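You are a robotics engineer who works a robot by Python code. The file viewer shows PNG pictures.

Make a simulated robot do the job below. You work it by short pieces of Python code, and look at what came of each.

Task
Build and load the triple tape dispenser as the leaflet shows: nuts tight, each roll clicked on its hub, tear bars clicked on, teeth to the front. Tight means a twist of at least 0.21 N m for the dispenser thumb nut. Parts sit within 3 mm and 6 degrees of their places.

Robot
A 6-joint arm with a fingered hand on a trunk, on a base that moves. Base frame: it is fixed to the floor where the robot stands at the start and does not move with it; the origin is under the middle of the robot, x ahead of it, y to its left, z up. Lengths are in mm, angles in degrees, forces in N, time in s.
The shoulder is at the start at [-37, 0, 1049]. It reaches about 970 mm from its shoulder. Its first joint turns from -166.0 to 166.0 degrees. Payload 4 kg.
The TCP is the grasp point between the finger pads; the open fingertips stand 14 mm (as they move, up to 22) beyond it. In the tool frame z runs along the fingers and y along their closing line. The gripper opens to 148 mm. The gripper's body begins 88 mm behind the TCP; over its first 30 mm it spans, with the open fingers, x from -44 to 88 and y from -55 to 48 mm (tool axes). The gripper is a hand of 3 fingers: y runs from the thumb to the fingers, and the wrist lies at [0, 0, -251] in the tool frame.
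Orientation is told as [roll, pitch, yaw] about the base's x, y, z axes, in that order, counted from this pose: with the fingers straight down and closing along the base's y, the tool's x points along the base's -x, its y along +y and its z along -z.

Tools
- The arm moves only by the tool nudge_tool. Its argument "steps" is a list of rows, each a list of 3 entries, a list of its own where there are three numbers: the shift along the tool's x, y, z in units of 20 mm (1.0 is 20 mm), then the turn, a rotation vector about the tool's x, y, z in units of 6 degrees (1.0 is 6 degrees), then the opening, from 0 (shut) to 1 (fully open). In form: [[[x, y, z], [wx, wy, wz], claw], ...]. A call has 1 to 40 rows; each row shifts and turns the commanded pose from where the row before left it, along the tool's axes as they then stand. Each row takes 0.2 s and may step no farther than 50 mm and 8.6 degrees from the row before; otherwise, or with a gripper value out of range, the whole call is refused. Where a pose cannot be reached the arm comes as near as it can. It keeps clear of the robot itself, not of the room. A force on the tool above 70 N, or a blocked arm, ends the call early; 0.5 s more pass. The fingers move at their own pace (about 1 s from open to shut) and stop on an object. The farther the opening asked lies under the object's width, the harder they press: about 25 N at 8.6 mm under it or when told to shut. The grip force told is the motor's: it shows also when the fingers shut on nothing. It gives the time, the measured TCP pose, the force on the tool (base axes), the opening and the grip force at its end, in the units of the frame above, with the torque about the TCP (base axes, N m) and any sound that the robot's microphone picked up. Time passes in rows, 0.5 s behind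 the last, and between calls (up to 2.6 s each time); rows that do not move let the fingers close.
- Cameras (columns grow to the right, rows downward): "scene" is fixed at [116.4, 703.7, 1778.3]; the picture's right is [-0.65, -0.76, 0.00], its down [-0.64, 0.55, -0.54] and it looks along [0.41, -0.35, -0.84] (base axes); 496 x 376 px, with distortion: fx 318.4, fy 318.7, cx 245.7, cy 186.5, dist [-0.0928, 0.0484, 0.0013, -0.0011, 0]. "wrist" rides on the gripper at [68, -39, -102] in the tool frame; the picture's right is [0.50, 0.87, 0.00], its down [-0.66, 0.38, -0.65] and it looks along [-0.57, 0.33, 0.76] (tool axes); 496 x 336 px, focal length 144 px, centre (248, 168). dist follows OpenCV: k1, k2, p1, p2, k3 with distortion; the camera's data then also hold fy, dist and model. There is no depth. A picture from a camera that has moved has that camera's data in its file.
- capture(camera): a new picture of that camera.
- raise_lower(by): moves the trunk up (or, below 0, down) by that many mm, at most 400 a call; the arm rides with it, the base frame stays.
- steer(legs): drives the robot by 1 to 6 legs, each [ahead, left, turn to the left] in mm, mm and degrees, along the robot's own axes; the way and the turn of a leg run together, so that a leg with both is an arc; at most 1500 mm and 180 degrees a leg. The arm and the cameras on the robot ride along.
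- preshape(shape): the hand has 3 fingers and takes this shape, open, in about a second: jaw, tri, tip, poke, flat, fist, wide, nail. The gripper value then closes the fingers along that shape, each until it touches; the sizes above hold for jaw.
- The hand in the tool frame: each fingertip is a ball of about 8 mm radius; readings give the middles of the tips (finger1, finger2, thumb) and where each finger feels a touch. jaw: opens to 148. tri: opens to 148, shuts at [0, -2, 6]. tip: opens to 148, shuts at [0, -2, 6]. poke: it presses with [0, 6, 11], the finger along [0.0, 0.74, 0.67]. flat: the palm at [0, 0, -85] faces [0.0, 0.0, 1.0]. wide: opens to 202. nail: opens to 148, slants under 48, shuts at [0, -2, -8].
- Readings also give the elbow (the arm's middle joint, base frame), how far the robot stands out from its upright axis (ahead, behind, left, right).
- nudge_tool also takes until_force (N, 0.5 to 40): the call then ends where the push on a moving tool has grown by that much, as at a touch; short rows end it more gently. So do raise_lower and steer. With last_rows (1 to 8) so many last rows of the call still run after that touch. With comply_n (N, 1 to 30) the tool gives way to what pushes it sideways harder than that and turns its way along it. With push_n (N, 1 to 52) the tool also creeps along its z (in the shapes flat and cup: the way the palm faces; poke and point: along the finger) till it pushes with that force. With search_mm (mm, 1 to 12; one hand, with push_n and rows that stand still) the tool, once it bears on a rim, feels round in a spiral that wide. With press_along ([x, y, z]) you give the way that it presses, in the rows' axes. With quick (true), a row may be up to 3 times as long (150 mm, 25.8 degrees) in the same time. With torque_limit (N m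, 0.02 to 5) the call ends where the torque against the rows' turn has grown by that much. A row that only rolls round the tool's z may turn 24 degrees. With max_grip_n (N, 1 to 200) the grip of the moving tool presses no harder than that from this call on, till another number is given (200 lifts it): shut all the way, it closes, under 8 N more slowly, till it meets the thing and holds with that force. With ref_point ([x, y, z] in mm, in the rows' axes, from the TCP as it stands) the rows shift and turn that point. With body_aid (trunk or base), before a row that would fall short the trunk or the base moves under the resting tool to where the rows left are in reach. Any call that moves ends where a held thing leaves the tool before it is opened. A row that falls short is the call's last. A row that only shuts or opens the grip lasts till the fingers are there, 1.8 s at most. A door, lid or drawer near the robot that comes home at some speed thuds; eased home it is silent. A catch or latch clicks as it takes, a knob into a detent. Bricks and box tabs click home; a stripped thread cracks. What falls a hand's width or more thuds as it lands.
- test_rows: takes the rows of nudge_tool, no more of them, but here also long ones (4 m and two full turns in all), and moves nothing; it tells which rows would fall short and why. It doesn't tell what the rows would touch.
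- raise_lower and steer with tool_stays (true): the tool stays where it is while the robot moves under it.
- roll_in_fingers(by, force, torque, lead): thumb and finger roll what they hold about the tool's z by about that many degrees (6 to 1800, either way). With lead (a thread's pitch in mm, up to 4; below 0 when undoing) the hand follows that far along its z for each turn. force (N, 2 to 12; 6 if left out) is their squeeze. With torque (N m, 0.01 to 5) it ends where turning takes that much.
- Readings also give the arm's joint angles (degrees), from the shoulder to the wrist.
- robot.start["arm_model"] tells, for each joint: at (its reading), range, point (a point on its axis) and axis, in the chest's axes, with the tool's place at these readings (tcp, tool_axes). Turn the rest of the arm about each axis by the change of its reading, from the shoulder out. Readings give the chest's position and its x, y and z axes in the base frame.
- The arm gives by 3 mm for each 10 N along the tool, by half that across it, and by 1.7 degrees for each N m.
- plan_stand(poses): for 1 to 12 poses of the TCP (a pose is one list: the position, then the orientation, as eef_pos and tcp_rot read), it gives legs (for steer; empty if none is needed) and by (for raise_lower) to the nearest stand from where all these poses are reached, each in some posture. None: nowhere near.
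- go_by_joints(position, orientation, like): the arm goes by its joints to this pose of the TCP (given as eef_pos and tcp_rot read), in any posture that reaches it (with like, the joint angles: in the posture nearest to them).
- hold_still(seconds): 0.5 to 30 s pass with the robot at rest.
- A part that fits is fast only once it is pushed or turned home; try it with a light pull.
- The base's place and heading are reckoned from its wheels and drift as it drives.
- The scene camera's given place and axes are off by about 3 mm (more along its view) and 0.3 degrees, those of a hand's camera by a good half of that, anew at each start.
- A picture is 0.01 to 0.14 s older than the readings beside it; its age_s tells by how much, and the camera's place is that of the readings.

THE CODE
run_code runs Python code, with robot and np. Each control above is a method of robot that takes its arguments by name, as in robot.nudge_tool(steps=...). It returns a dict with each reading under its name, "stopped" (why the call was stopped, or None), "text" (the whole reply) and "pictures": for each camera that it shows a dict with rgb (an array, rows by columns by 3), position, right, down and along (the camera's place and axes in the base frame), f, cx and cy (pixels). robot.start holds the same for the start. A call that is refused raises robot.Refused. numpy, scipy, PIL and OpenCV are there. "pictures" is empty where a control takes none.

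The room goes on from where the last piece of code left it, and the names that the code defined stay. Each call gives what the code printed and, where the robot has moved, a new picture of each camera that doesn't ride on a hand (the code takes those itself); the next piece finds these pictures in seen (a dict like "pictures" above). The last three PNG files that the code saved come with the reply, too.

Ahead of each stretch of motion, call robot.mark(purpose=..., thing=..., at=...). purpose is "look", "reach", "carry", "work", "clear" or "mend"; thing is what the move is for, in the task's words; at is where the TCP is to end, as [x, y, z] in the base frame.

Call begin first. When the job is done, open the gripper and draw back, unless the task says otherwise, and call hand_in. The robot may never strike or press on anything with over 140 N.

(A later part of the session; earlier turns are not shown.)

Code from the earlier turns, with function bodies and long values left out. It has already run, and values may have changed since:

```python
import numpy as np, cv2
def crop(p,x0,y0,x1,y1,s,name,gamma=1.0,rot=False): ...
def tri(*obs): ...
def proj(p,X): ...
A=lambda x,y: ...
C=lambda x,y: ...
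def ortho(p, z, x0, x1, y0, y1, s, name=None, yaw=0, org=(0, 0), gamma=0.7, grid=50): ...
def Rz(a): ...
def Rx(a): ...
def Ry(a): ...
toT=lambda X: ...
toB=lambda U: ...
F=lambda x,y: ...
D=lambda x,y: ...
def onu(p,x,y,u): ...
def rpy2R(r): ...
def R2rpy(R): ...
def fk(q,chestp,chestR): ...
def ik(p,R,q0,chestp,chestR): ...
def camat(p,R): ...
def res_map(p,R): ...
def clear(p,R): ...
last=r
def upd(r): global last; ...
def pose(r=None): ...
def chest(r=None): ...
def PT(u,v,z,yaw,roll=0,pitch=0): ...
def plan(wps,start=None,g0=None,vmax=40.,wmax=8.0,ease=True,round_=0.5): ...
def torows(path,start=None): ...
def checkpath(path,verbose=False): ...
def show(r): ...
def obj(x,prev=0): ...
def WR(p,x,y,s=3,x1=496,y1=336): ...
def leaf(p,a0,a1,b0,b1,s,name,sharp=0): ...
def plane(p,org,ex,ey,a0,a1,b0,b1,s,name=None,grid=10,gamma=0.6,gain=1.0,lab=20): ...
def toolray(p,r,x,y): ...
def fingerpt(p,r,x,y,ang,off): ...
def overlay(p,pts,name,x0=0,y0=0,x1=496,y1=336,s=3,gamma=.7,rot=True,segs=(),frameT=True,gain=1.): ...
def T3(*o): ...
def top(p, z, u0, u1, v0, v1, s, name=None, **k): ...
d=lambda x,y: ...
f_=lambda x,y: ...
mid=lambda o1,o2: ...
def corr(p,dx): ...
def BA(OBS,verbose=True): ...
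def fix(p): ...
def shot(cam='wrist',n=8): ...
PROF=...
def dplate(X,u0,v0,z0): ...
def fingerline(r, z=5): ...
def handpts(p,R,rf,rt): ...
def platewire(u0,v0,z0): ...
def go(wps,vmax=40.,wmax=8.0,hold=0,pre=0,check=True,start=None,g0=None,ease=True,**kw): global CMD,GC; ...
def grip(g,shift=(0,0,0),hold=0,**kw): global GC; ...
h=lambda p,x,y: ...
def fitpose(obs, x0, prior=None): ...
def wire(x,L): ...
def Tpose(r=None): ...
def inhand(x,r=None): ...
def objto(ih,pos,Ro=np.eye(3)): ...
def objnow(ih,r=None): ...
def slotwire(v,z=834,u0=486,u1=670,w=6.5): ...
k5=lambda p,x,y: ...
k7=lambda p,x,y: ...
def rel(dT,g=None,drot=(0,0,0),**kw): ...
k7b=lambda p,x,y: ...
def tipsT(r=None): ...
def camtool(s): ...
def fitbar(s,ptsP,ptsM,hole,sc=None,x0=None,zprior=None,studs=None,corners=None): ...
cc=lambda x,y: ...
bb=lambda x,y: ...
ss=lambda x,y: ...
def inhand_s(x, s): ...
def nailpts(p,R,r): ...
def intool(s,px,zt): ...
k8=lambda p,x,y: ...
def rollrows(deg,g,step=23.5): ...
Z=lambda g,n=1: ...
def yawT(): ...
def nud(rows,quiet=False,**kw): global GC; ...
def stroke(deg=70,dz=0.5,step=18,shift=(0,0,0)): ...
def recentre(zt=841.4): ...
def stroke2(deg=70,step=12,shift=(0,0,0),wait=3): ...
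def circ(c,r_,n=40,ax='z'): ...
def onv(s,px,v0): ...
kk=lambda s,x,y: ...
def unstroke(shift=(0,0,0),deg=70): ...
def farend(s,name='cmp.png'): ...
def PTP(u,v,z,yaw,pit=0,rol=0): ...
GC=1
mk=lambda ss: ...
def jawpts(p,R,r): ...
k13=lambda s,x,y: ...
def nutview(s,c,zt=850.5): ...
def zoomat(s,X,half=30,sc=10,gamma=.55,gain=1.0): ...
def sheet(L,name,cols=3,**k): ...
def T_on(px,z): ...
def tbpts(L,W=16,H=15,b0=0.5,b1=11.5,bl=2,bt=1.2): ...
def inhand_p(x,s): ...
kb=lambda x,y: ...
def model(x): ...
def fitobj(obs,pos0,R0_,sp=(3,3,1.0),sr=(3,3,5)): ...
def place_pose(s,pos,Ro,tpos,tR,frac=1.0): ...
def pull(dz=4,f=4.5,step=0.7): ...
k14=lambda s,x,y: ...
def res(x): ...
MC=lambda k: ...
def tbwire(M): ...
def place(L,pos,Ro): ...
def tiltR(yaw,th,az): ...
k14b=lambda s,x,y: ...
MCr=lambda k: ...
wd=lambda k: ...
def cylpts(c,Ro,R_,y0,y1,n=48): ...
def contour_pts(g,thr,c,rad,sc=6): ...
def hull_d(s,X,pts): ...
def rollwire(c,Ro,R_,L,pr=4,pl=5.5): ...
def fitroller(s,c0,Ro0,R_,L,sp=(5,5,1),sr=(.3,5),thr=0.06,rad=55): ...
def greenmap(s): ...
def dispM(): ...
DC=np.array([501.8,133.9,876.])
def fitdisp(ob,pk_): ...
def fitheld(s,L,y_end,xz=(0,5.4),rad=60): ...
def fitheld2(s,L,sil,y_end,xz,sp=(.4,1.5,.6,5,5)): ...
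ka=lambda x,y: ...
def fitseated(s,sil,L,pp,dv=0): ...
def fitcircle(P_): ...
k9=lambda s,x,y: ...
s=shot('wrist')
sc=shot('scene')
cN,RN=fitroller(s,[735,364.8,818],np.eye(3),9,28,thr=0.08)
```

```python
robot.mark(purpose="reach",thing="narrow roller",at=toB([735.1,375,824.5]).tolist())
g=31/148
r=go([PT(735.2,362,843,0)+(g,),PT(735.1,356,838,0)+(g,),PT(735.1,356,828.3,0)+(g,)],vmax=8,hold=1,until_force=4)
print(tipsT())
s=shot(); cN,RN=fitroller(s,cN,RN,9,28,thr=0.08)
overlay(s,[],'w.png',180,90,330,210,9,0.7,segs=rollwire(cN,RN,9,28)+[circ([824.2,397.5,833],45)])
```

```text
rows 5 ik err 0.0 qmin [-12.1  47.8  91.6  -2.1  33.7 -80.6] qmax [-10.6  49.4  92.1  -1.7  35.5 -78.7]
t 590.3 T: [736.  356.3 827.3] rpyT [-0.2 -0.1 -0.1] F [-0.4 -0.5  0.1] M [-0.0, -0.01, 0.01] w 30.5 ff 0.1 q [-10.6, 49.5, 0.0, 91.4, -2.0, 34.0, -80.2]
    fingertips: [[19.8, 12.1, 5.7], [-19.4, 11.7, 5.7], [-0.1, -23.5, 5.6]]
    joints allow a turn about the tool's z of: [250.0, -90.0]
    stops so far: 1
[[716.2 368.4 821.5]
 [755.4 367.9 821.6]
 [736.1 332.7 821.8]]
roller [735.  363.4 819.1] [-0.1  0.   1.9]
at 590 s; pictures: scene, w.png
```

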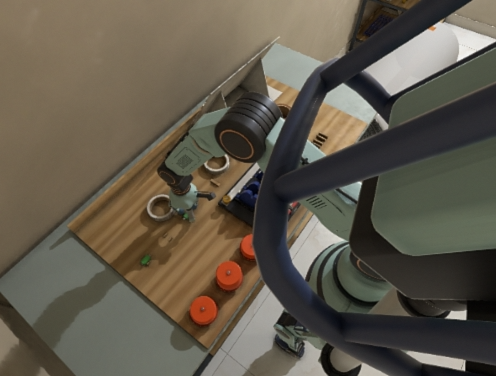

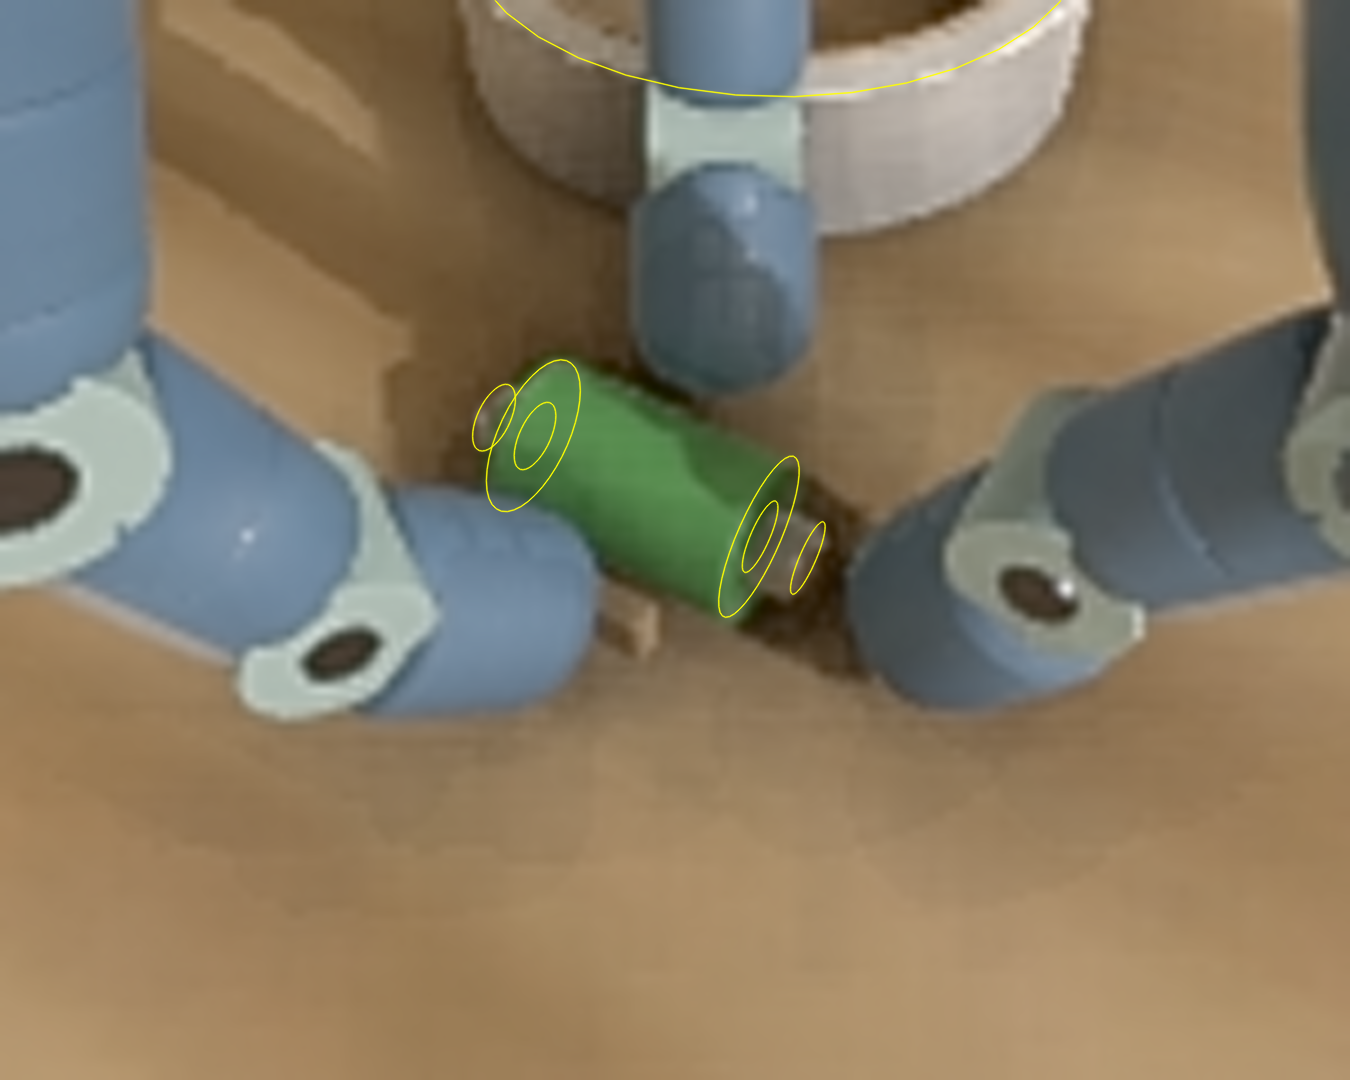

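```python
r=go([rel([-0.7,12,0.3],g),rel([-0.9,18,-1],g),rel([-0.9,18,-5],g)],vmax=5,until_force=2.5)
print(tipsT())
r=grip(0,hold=5,max_grip_n=14,push_n=2)
print(tipsT())
s=shot(); crop(s,180,90,330,210,9,'w.png',0.7,True)
```

```text
rows 6 ik err 0.0 qmin [-12.6  49.6  90.9  -2.4  33.6 -79.8] qmax [-11.   50.4  91.6  -2.1  33.9 -78. ]
t 592.3 T: [734.5 373.3 824.1] rpyT [-0.2 -0.1 -0.1] F [0.8 0.8 0.3] M [0.0, 0.01, 0.0] w 31.1 ff 0.1 q [-12.5, 50.2, 0.0, 90.9, -2.3, 33.8, -78.2]
    fingertips: [[19.8, 12.1, 5.7], [-19.4, 11.7, 5.7], [-0.1, -23.5, 5.6]]
    joints allow a turn about the tool's z of: [250.0, -90.0]
    stops so far: 1
    stopped in row 6: the force on the tool changed by as much as was asked; the commanded pose now lies on the row's line, as far along as the tool got
[[714.8 385.4 818.3]
 [754.  385.  818.4]
 [734.6 349.8 818.6]]
t 594.1 T: [734.6 373.3 823.7] rpyT [-0.1 -0.1 -0.1] F [0.4 0.  2.4] M [0.01, -0.04, 0.01] w 18.5 ff 14.2 q [-12.4, 50.3, 0.0, 91.0, -2.3, 33.7, -78.2]
    mean force: [0.39, 0.24, 1.38]
    fingertips: [[14.3, 6.9, 5.2], [-15.7, 8.9, 4.6], [0.4, -13.9, 5.3]]
    touch: [[8.2, 7.8, 5.2], [-9.4, 8.7, 7.4], [1.0, -9.3, 5.6]]
    joints allow a turn about the tool's z of: [250.0, -90.0]
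    stops so far: 1
[[720.4 380.2 818.5]
 [750.4 382.2 819.1]
 [734.2 359.4 818.4]]
at 594 s; pictures: scene, w.png
```

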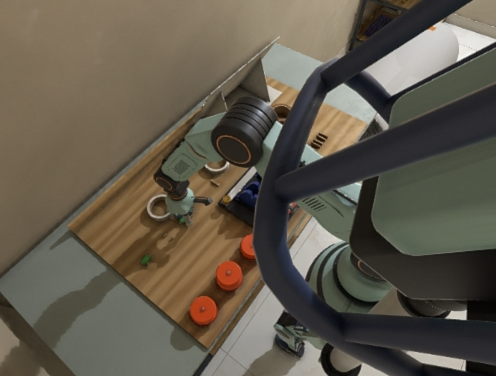

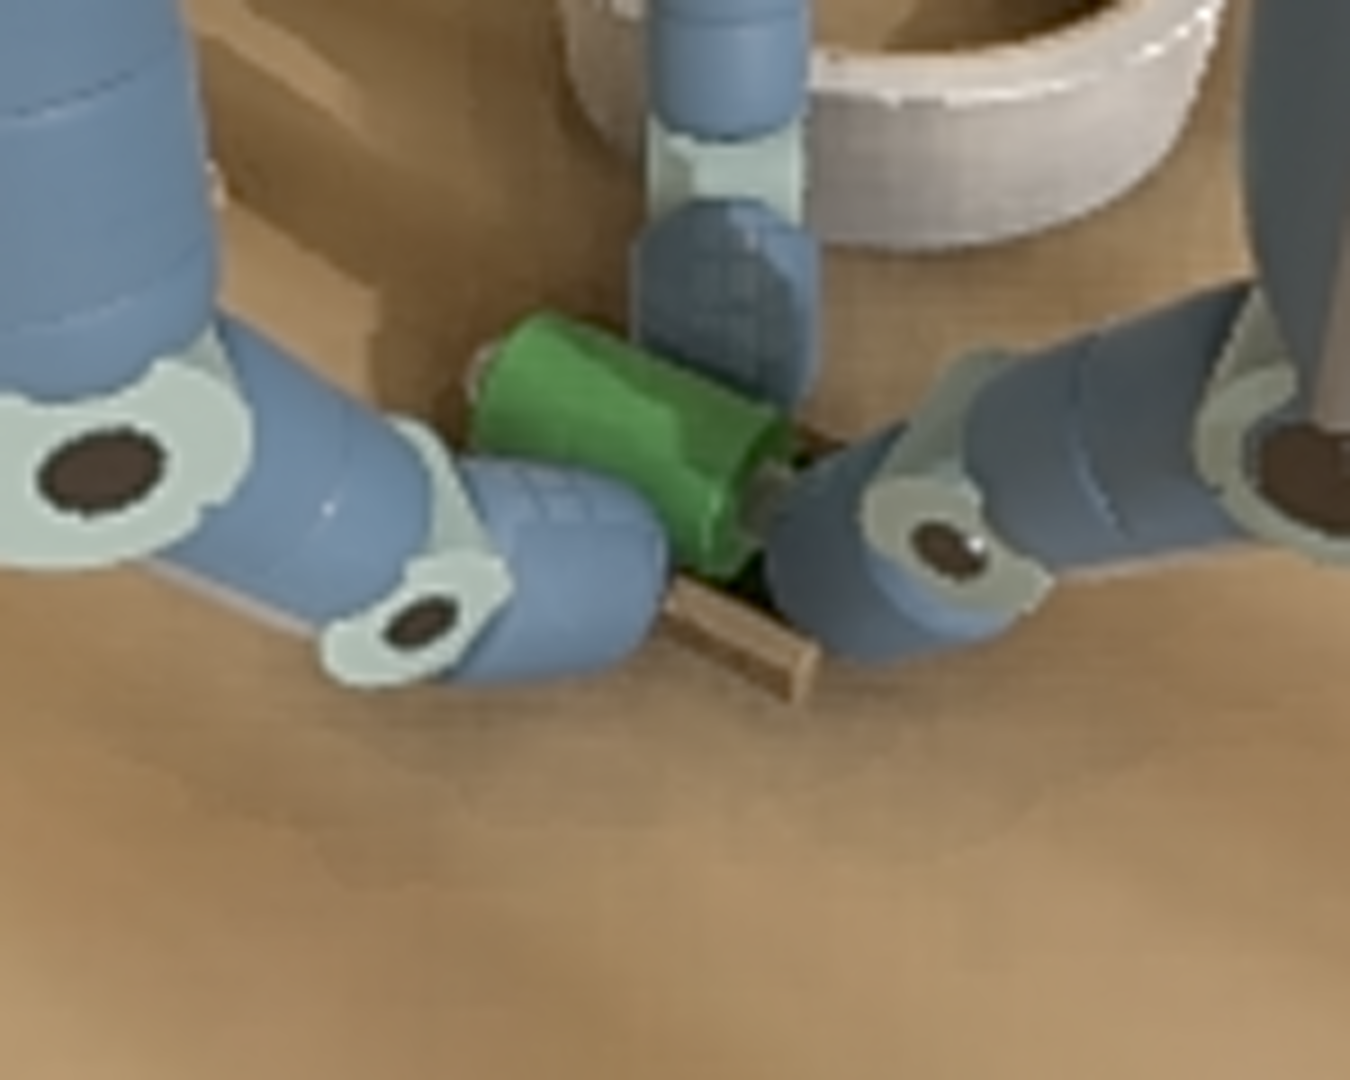

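```python
robot.mark(purpose="carry",thing="narrow roller",at=toB([501.8,69,905]).tolist())
r=go([rel([0,0,10],0),rel([-3,-3,40],0)],vmax=12)
s=shot(); crop(s,200,110,300,190,13,'w.png',0.7,True)
print(PROF)
```

```text
rows 5 ik err 0.0 qmin [-12.4  45.2  91.3  -2.2  34.  -78.7] qmax [-12.2  49.6  93.1  -2.   36.6 -78.3]
t 595.6 T: [731.  369.2 862.4] rpyT [-0.2 -0.1 -0.1] F [-0.6  0.2 -0.8] M [0.0, 0.0, -0.01] w 18.5 ff 13.9 q [-12.3, 45.4, 0.0, 93.0, -2.1, 36.6, -78.6]
    fingertips: [[14.3, 6.9, 5.2], [-15.7, 8.9, 4.6], [0.4, -13.9, 5.3]]
    touch: [[8.4, 7.6, 6.1], [-9.5, 7.5, 4.3], [0.0, -9.1, 5.1]]
    joints allow a turn about the tool's z of: [250.0, -90.0]
    stops so far: 1
[[-87.    0. ]
 [-87.   50. ]
 [-77.   50. ]
 [-76.   34. ]
 [-68.   34. ]
 [-66.   50. ]
 [-45.   57. ]
 [-20.   80. ]
 [ -8.   80. ]
 [ -4.   75. ]
 [ -4.   59. ]
 [  4.   59. ]
 [  4.   75. ]
 [  9.   80. ]
 [ 20.   80. ]
 [ 34.   65. ]
 [ 45.   39. ]
 [ 54.    8. ]
 [ 94.5   8. ]
 [ 94.5   0. ]]
at 596 s; pictures: scene, w.png
```

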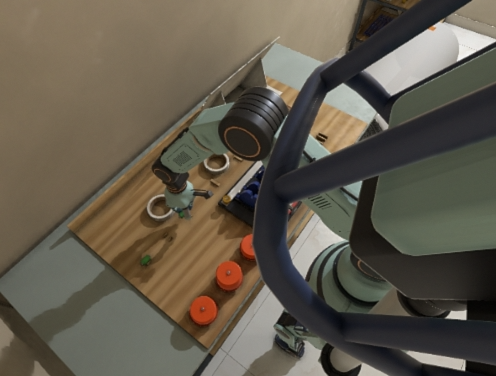

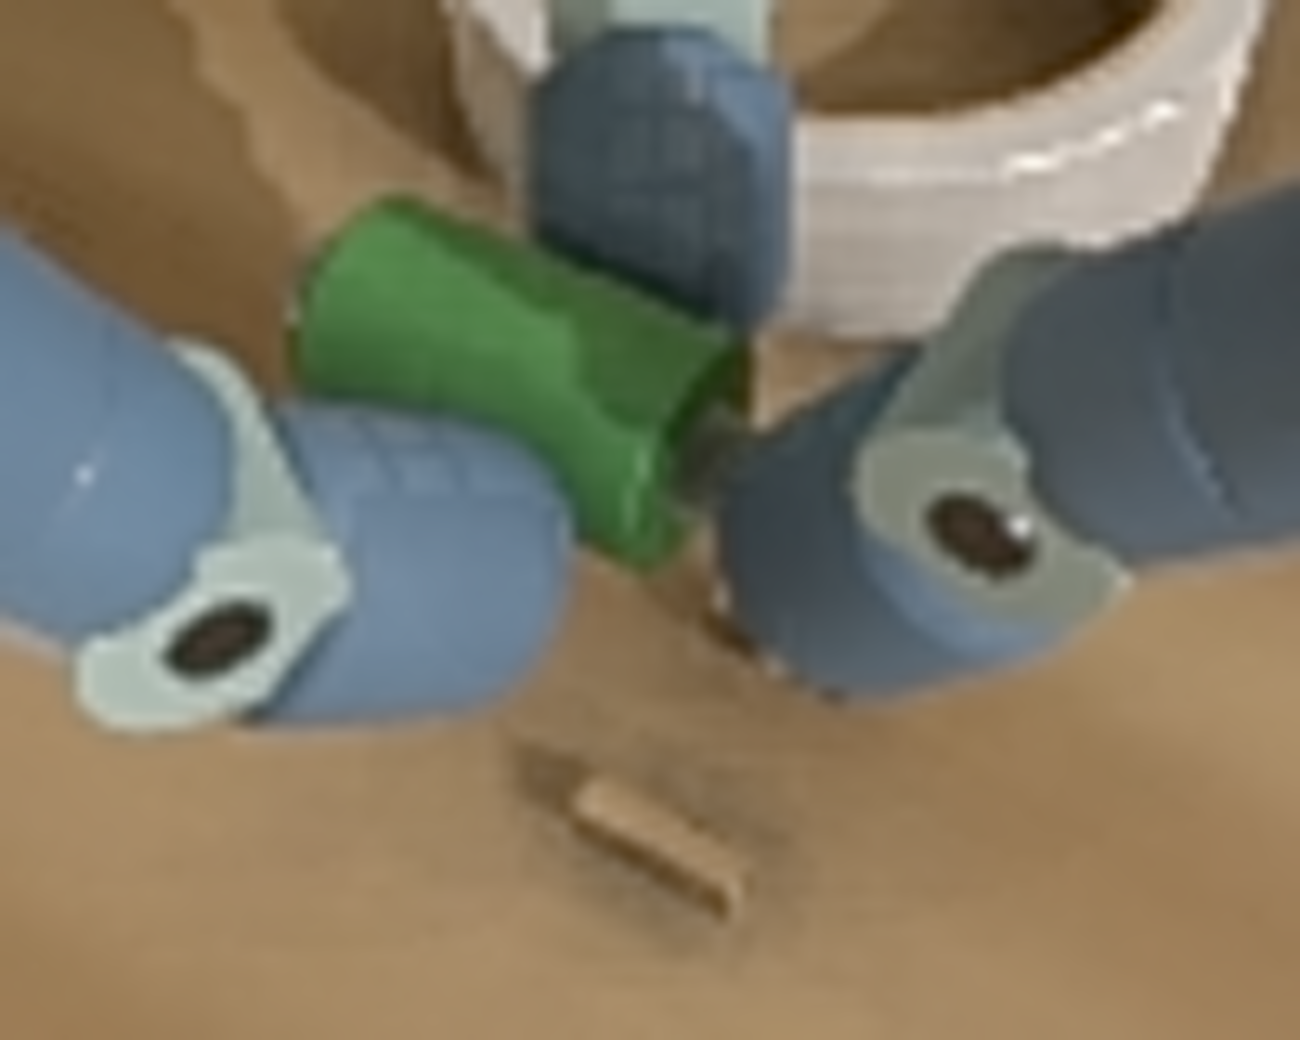

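```python
kk=lambda s,x,y: WR(s,x,y,13,300,190)
sil=[kk(s,*q) for q in [(420,199),(500,231),(600,273),(700,316),(742,342),(645,570),(595,548),(298,350),(307,287),(342,231),(385,199),(308,388)]]
c1,R1=fitheld2(s,28,sil,-2.5,(-0.5,5.3))
overlay(s,[],'w.png',200,110,300,190,13,0.7,segs=rollwire(c1,R1,9,28))
Pc,Rc=camtool(s); print(Rc.T@(c1-Pc))
```

```text
in hand [-0.7 -2.2  5. ] [5.1 3.3] centre [731.4 381.3 856. ] yaw -3.4 slope -5.2 res [ 0.3  0.1 -0.  -0.1  0.2 -0.3  0.2  0.1 -0.3 -0.2 -0.1  0.4]
[-1.5 11.7  6.3]
at 596 s; pictures: w.png
```

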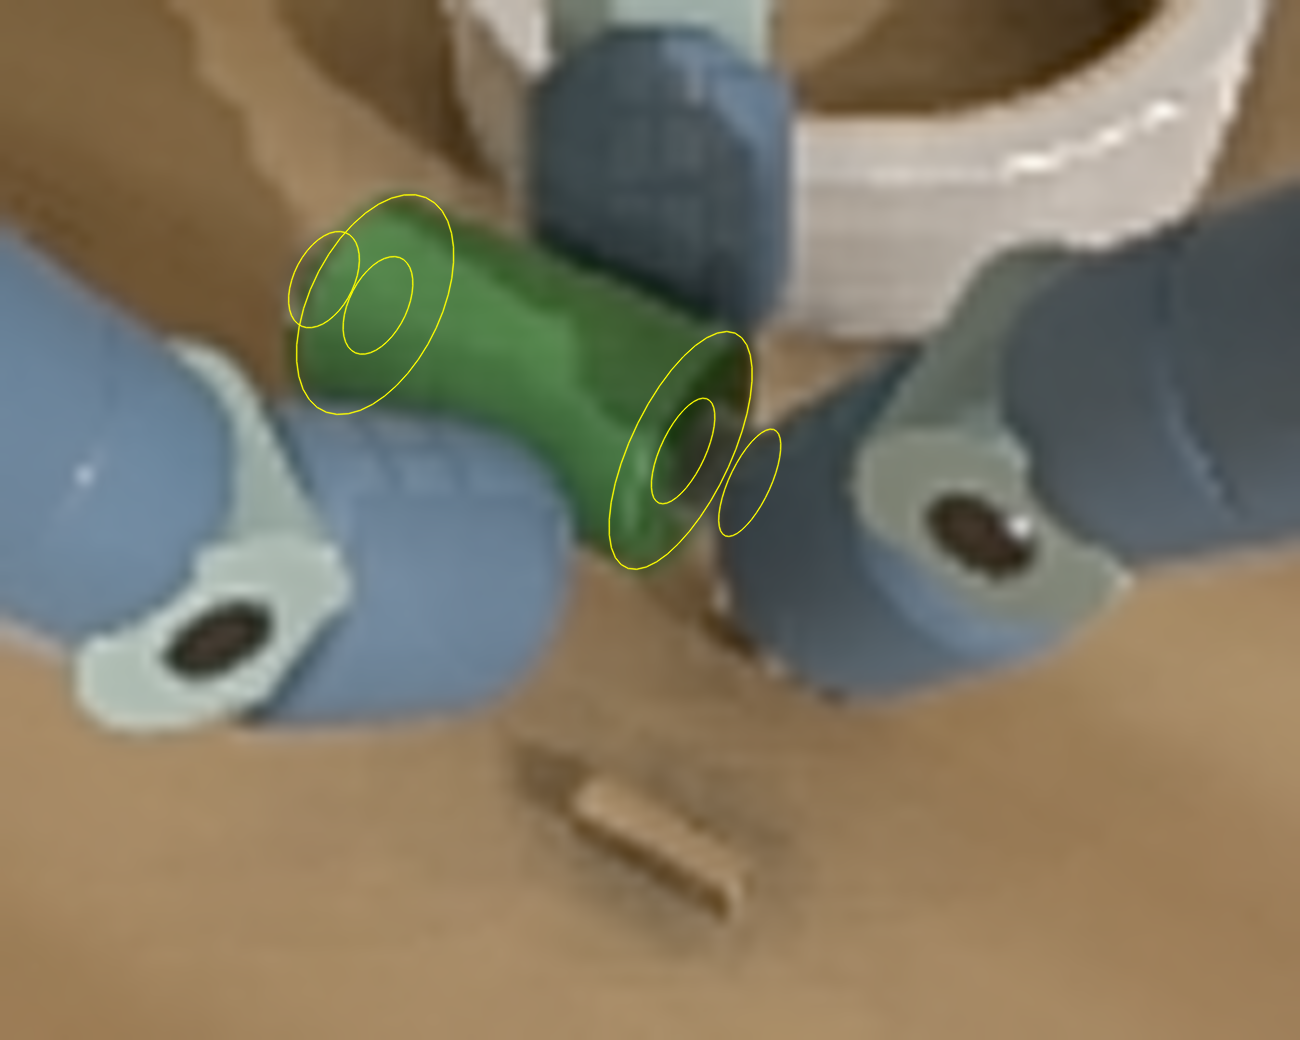

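```python
r=go([PT(705,335,915,0)+(0,),PT(600,200,948,0)+(0,),PT(515,88,938,0)+(0,),PT(501.5,67.5,918,0)+(0,),PT(501,67.3,906,0)+(0,)],vmax=30,hold=1)
s=shot(); crop(s,0,0,496,336,3,'w.png',0.7,True); crop(s,180,90,330,210,9,'w2.png',0.55,True)
```

```text
rows 16 ik err 0.0 qmin [ -11.6   19.8   95.    -2.    21.  -131.2] qmax [ 31.7  42.9 129.7   7.5  37.9 -79.4]
t 599.4 T: [501.7  67.6 904.6] rpyT [ 0.3  0.1 -0.1] F [-0.2  0.3  0. ] M [-0.0, -0.02, 0.01] w 17.6 ff 14.3 q [31.6, 25.4, 0.0, 129.4, 7.9, 21.3, -131.4]
    fingertips: [[13.1, 8.2, 5.4], [-13.6, 9.1, 5.2], [-0.2, -13.5, 5.0]]
    touch: [[7.8, 7.8, 4.7], [-9.0, 8.9, 4.7], [0.4, -8.0, 5.0]]
    joints allow a turn about the tool's z of: [300.0, -40.0]
    stops so far: 1
at 599 s; pictures: scene, w.png, w2.png
```

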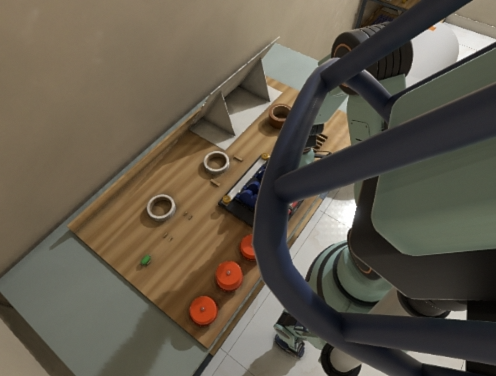

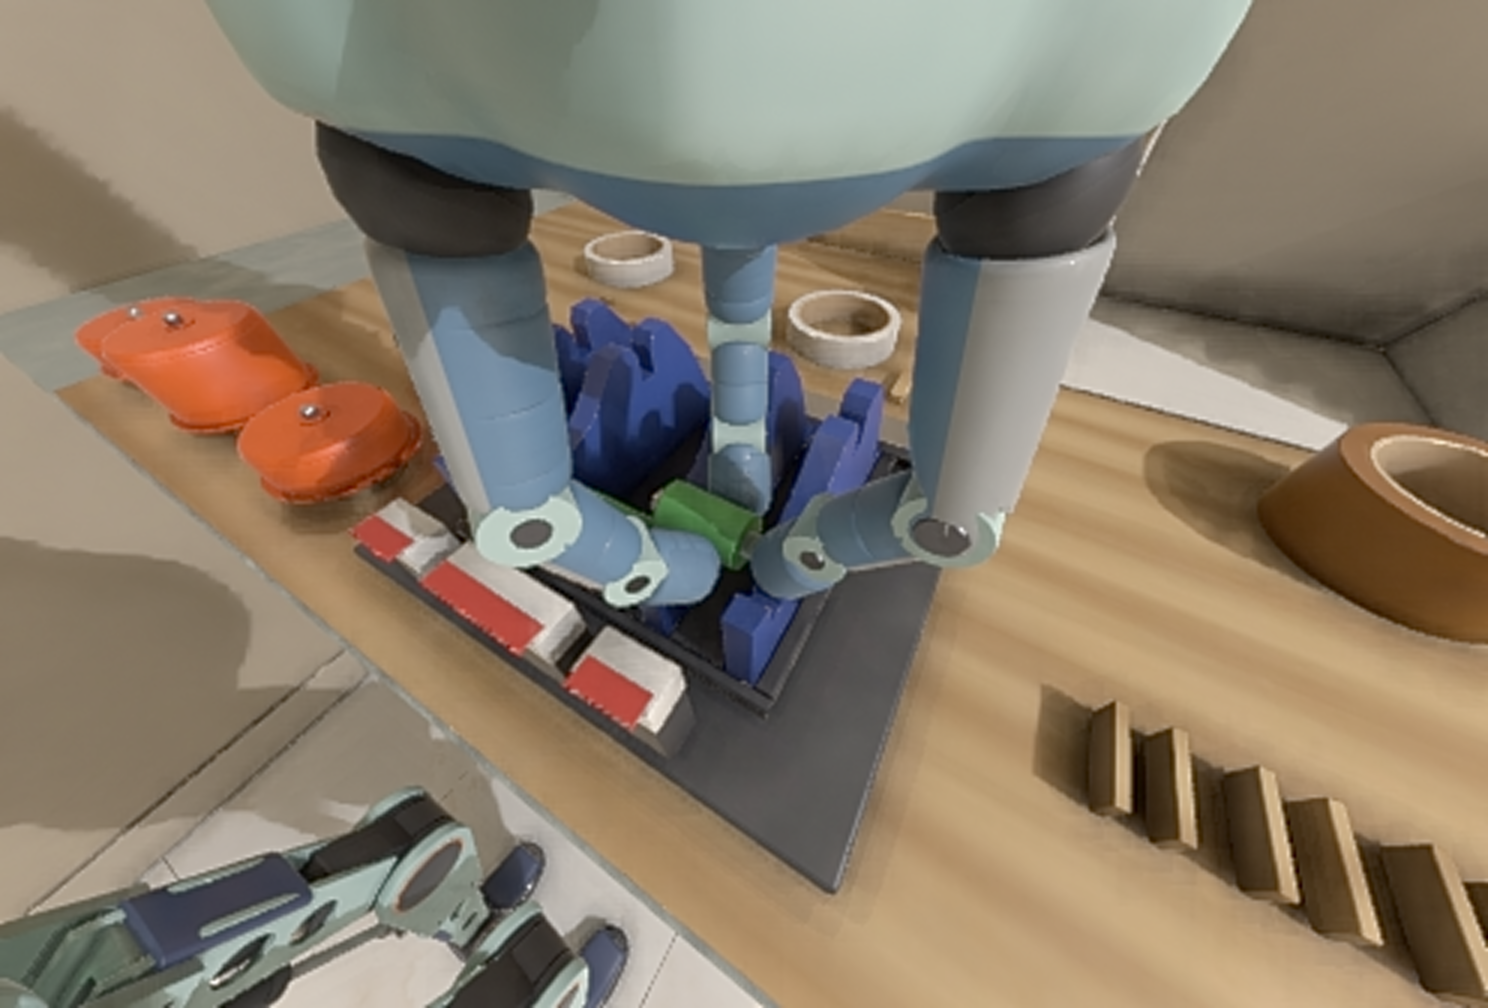

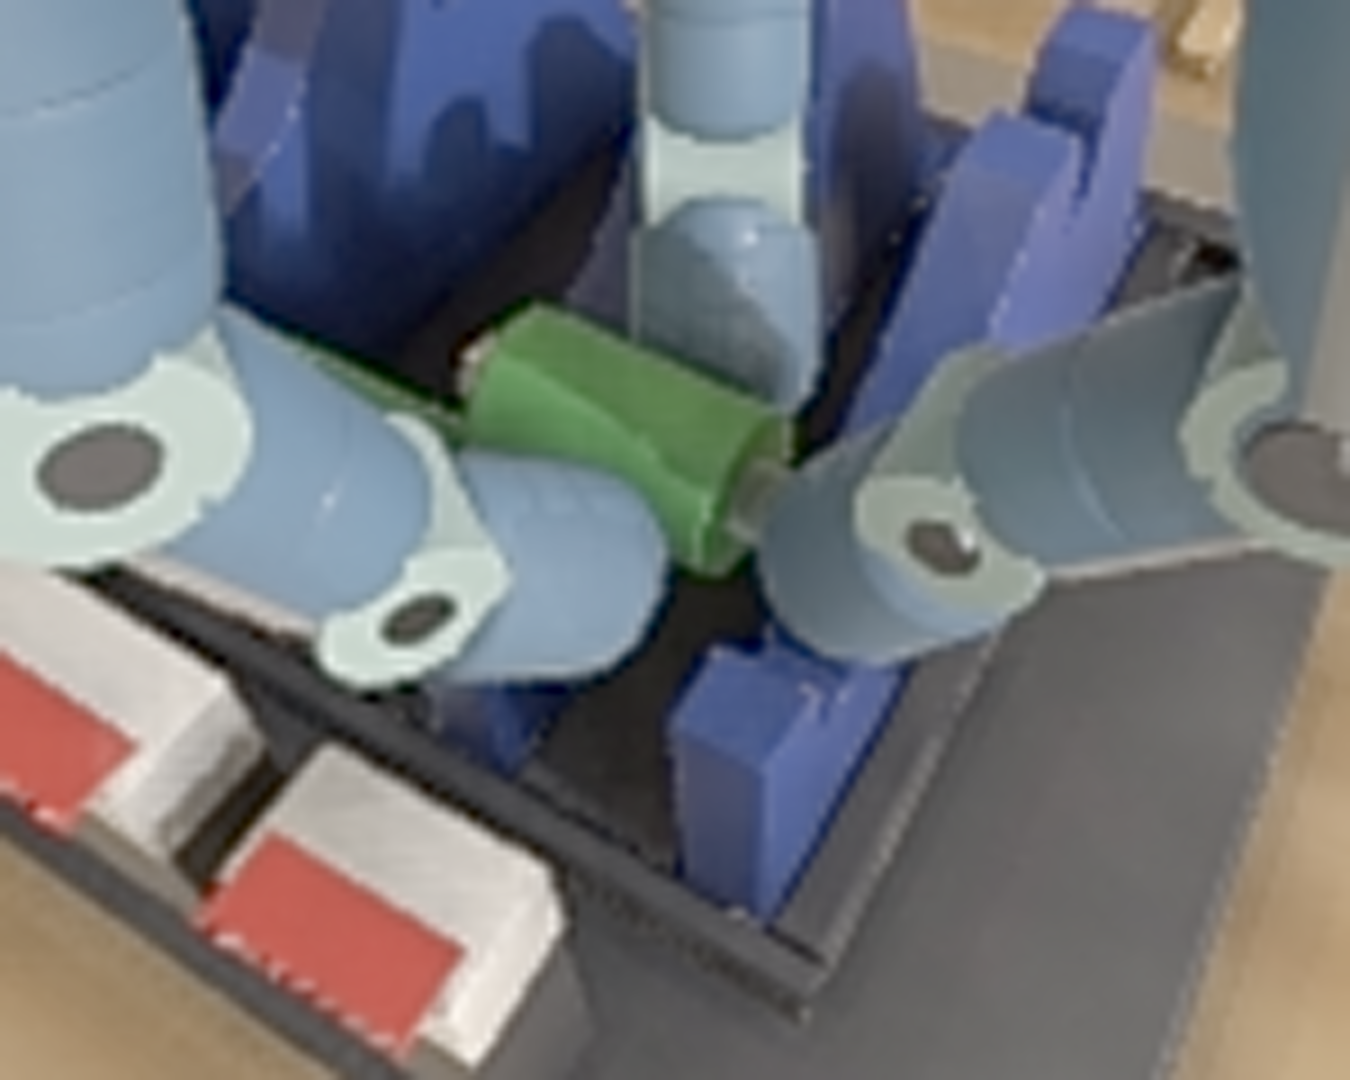

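```python
pk=lambda x,y:k9(s,x,y)
pp,Rd=fitdisp([('P1fl',(668,722)),('P1fr',(762,762)),('P1bl',(712,646)),('RTb-',(328,741)),('RTb+',(543,861)),('WTb+',(217,670)),('RRb-',(277,830)),('RRb+',(468,947)),('WRb+',(137,745))],pk)
sil=[pk(*q) for q in [(545,305),(620,340),(700,378),(768,410),(790,440),(705,577),(670,560),(464,425),(474,382),(500,335),(528,305)]]
c1,R1=fitheld2(s,28,sil,-1.5,(-0.2,5.2))
c1b,R1b=fitheld2(s,28,sil,-1.5,(-0.2,5.2),sp=(.4,1.5,.6,1,5))
def platew(pp,vc): 
    return [np.array([[573.6+a,vc+dv,826+b] for a,b in PROF])+pp-DC for dv in (-6,6)]
overlay(s,[],'w.png',180,90,330,210,9,0.55,segs=rollwire(c1,R1,9,28)+platew(pp,59.5)+platew(pp,101.2))
print(camtool(s)[0])
```

```text
pos [501.  133.9 877.1] rpy [0.3 0.4 0.4] sd [0.2 0.3 0.5 0.3 0.3 0.2] rms 0.55
in hand [-0.1 -2.5  4.9] [-3.  0.] centre [500.8  78.1 900.2] yaw -0.1 slope 3.3 res [ 0.1  0.2  0.1  0.  -0.5  0.   0.   0.   0.  -0.1 -0.5]
in hand [-0.  -2.3  4.8] [-0.7  1.6] centre [501.1  78.4 899.8] yaw -1.7 slope 1.0 res [-0.   0.2  0.1  0.  -0.5 -0.1  0.  -0.1  0.  -0.1 -0.6]
[500.7  66.6 904.4]
at 599 s; pictures: w.png
```

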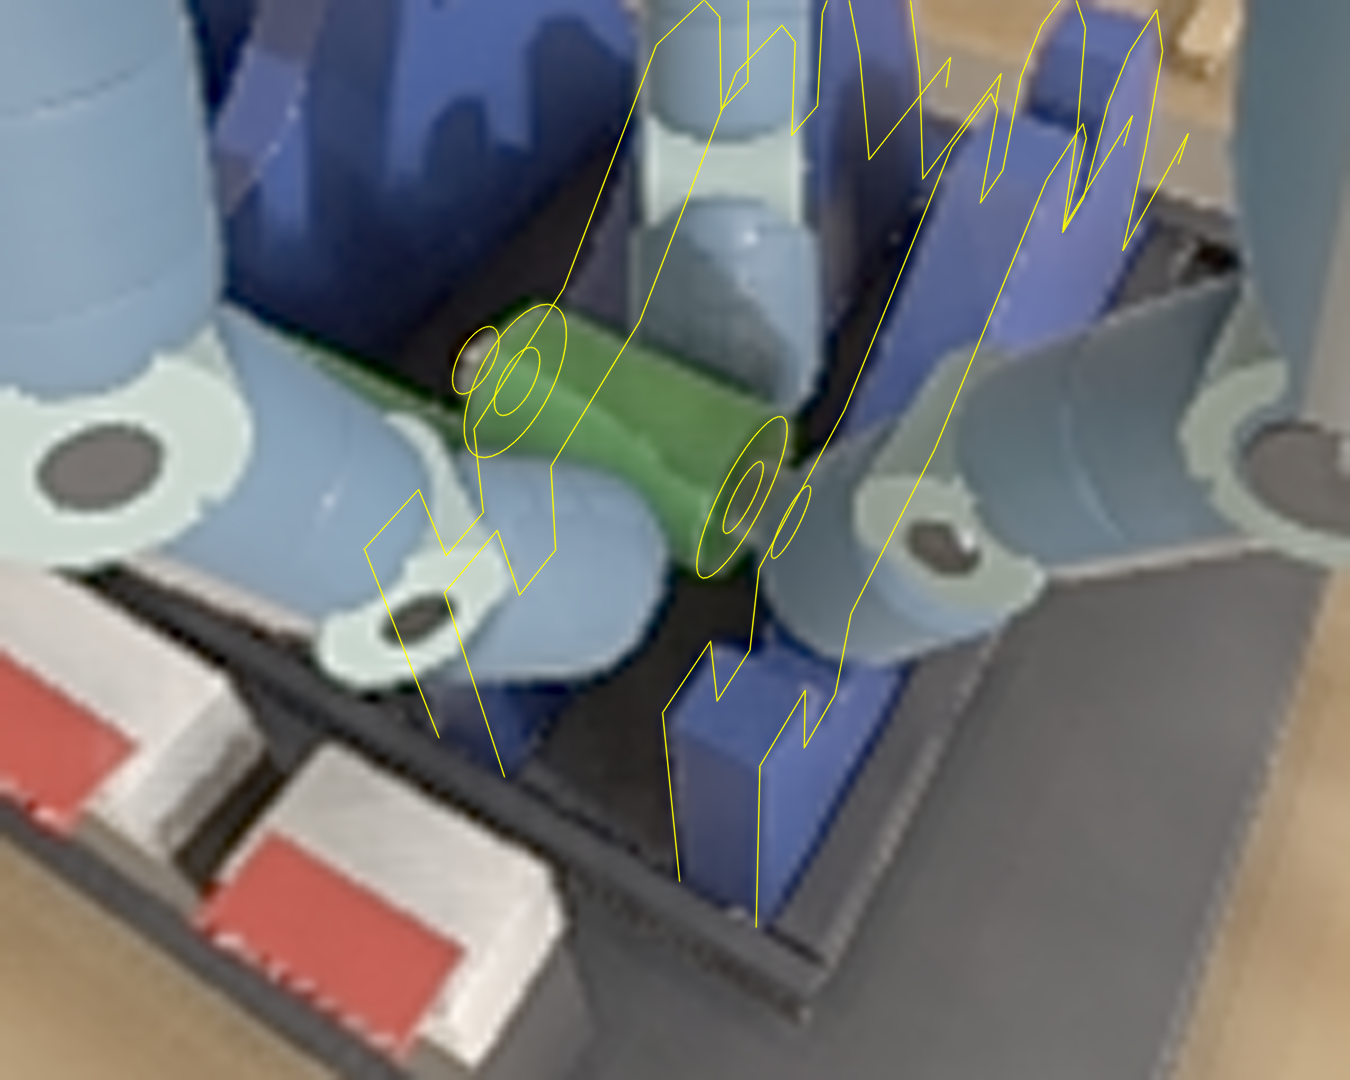

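```python
robot.mark(purpose="carry",thing="narrow roller",at=toB([501.8,69.2,888]).tolist())
r=go([rel([0.2,1.6,-5],0),rel([0.2,1.6,-20],0)],vmax=4,until_force=2.5)
s=shot(); crop(s,180,90,330,210,9,'w2.png',0.55,True)
print(camtool(s)[0])
```

```text
rows 7 ik err 0.0 qmin [  31.3   25.6  129.5    8.1   18.2 -132.5] qmax [  31.6   28.4  129.6    9.2   20.9 -131.5]
t 601.4 T: [502.8  69.2 888.2] rpyT [0.2 0.1 0. ] F [0.9 0.4 0.6] M [-0.01, -0.03, 0.01] w 17.3 ff 13.8 q [31.2, 27.9, 0.0, 129.3, 8.7, 18.8, -131.9]
    fingertips: [[13.1, 8.2, 5.4], [-13.6, 9.1, 5.2], [-0.2, -13.5, 5.0]]
    touch: [[8.0, 8.1, 5.3], [-9.3, 8.5, 5.4], [-0.3, -9.1, 5.6]]
    joints allow a turn about the tool's z of: [300.0, -40.0]
    stops so far: 1
    stopped in row 7: the force on the tool changed by as much as was asked; the commanded pose now lies on the row's line, as far along as the tool got
[502.3  68.5 888.5]
at 601 s; pictures: scene, w2.png
```

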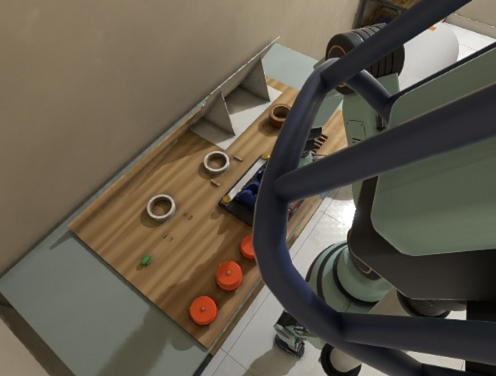

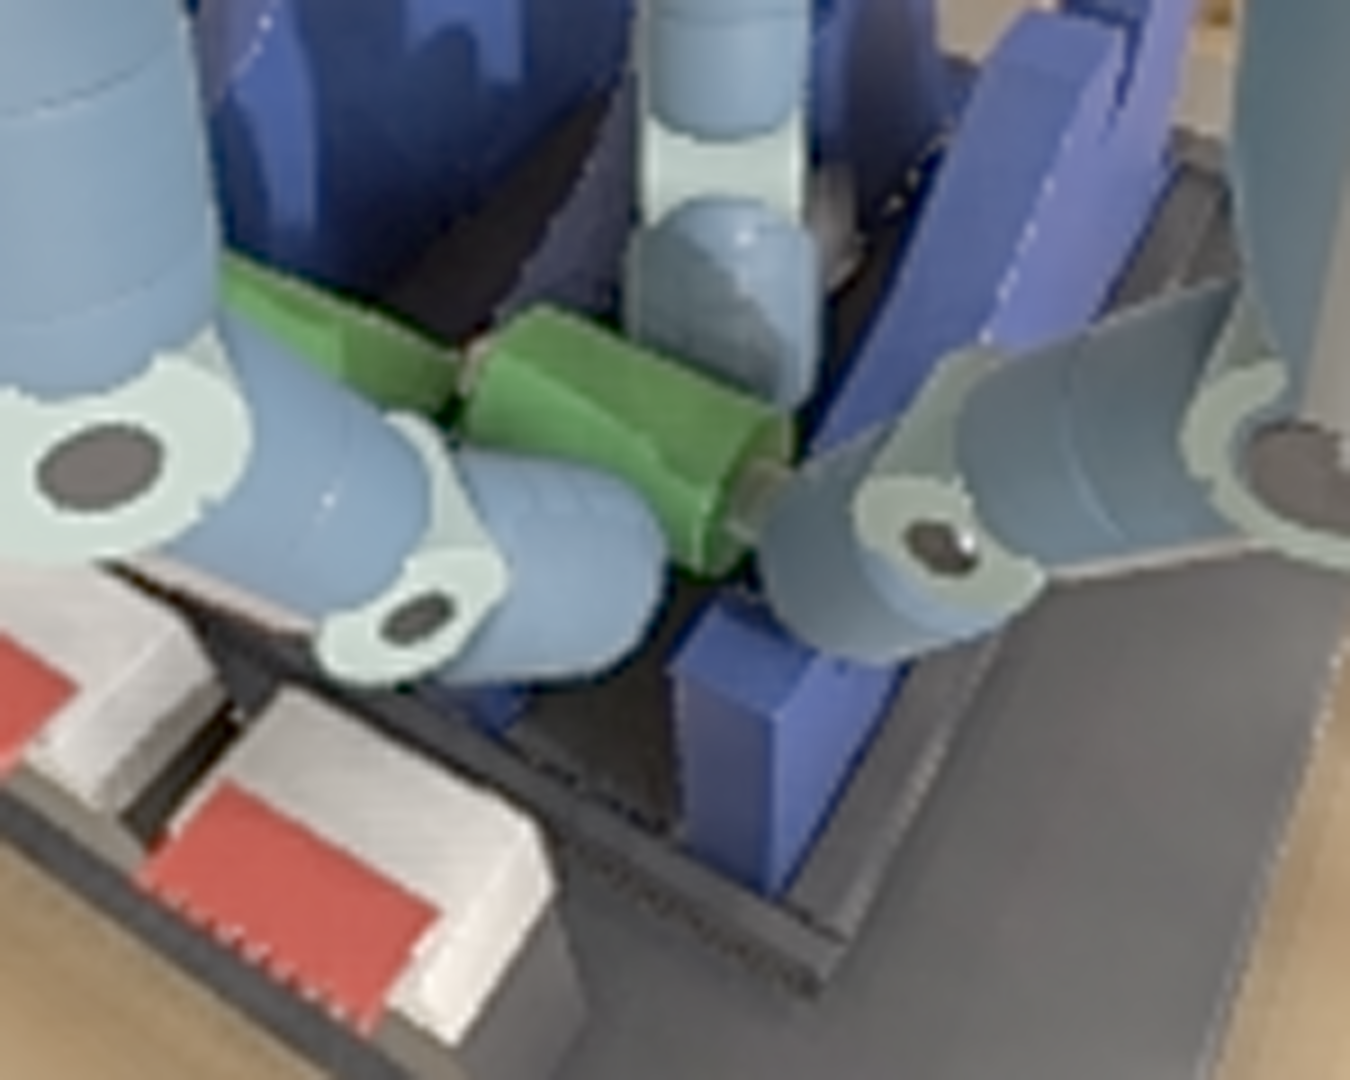

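```python
pp,Rd=fitdisp([('P1fl',(668,665)),('P1fr',(774,714)),('P1bl',(715,593)),('RTb-',(283,683)),('RTb+',(538,820)),('WTb+',(178,614)),('RRb-',(228,780)),('RRb+',(443,913)),('WRb+',(80,687))],pk)
sil=[pk(*q) for q in [(548,305),(620,340),(700,378),(768,410),(792,440),(705,577),(670,560),(464,425),(474,382),(500,335),(528,307)]]
c1,R1=fitheld2(s,28,sil,-1.5,(-0.2,5.2),sp=(.4,1.5,.6,2,5))
print('rel',c1-pp-[0,80.35-133.9,0])
overlay(s,[],'w.png',180,90,330,210,9,0.55,segs=rollwire(c1,R1,9,28)+platew(pp,59.5)+platew(pp,101.2)+rollwire(pp+[0,0,-12],np.eye(3),9,52))
```

```text
pos [501.3 133.9 877.1] rpy [0.5 0.7 0.2] sd [0.2 0.2 0.4 0.3 0.3 0.2] rms 0.6
in hand [-0.  -2.5  4.8] [-1.6  1. ] centre [502.6  80.  884.2] yaw -1.1 slope 1.9 res [ 0.   0.2  0.1  0.  -0.6  0.   0.  -0.1 -0.  -0.1 -0.4]
rel [ 1.3 -0.3  7.1]
at 601 s; pictures: w.png
```

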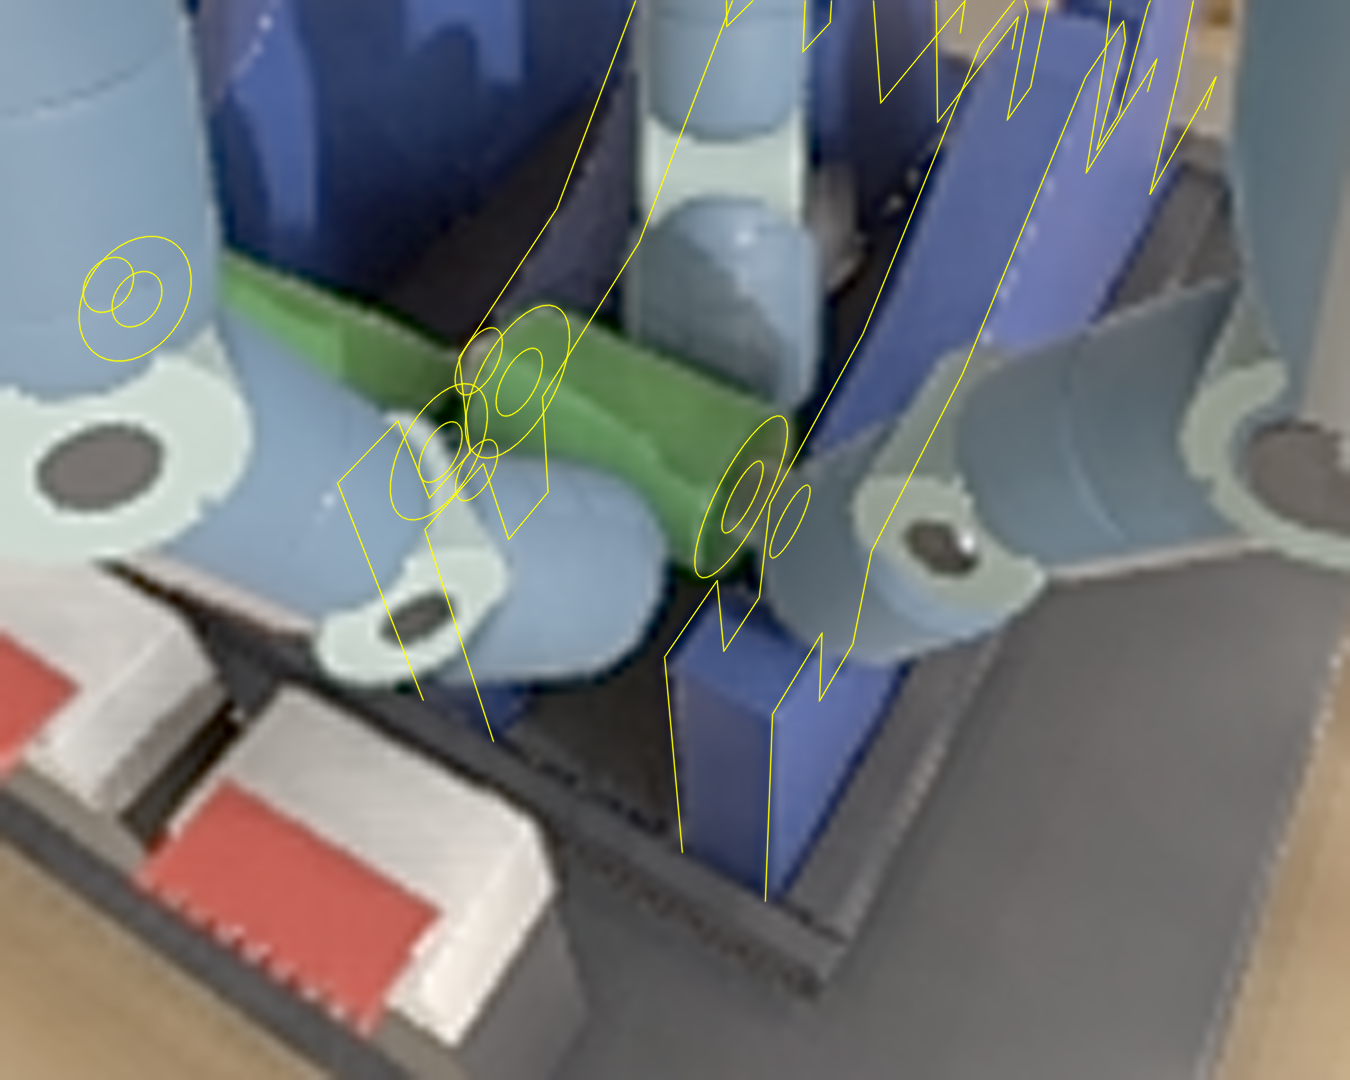

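```python
s=shot('wrist',16)
crop(s,215,110,275,160,20,'w.png',0.5,True)
crop(s,260,150,320,200,20,'w2.png',0.5,True)
```

```text
at 601 s; pictures: w.png, w2.png
```

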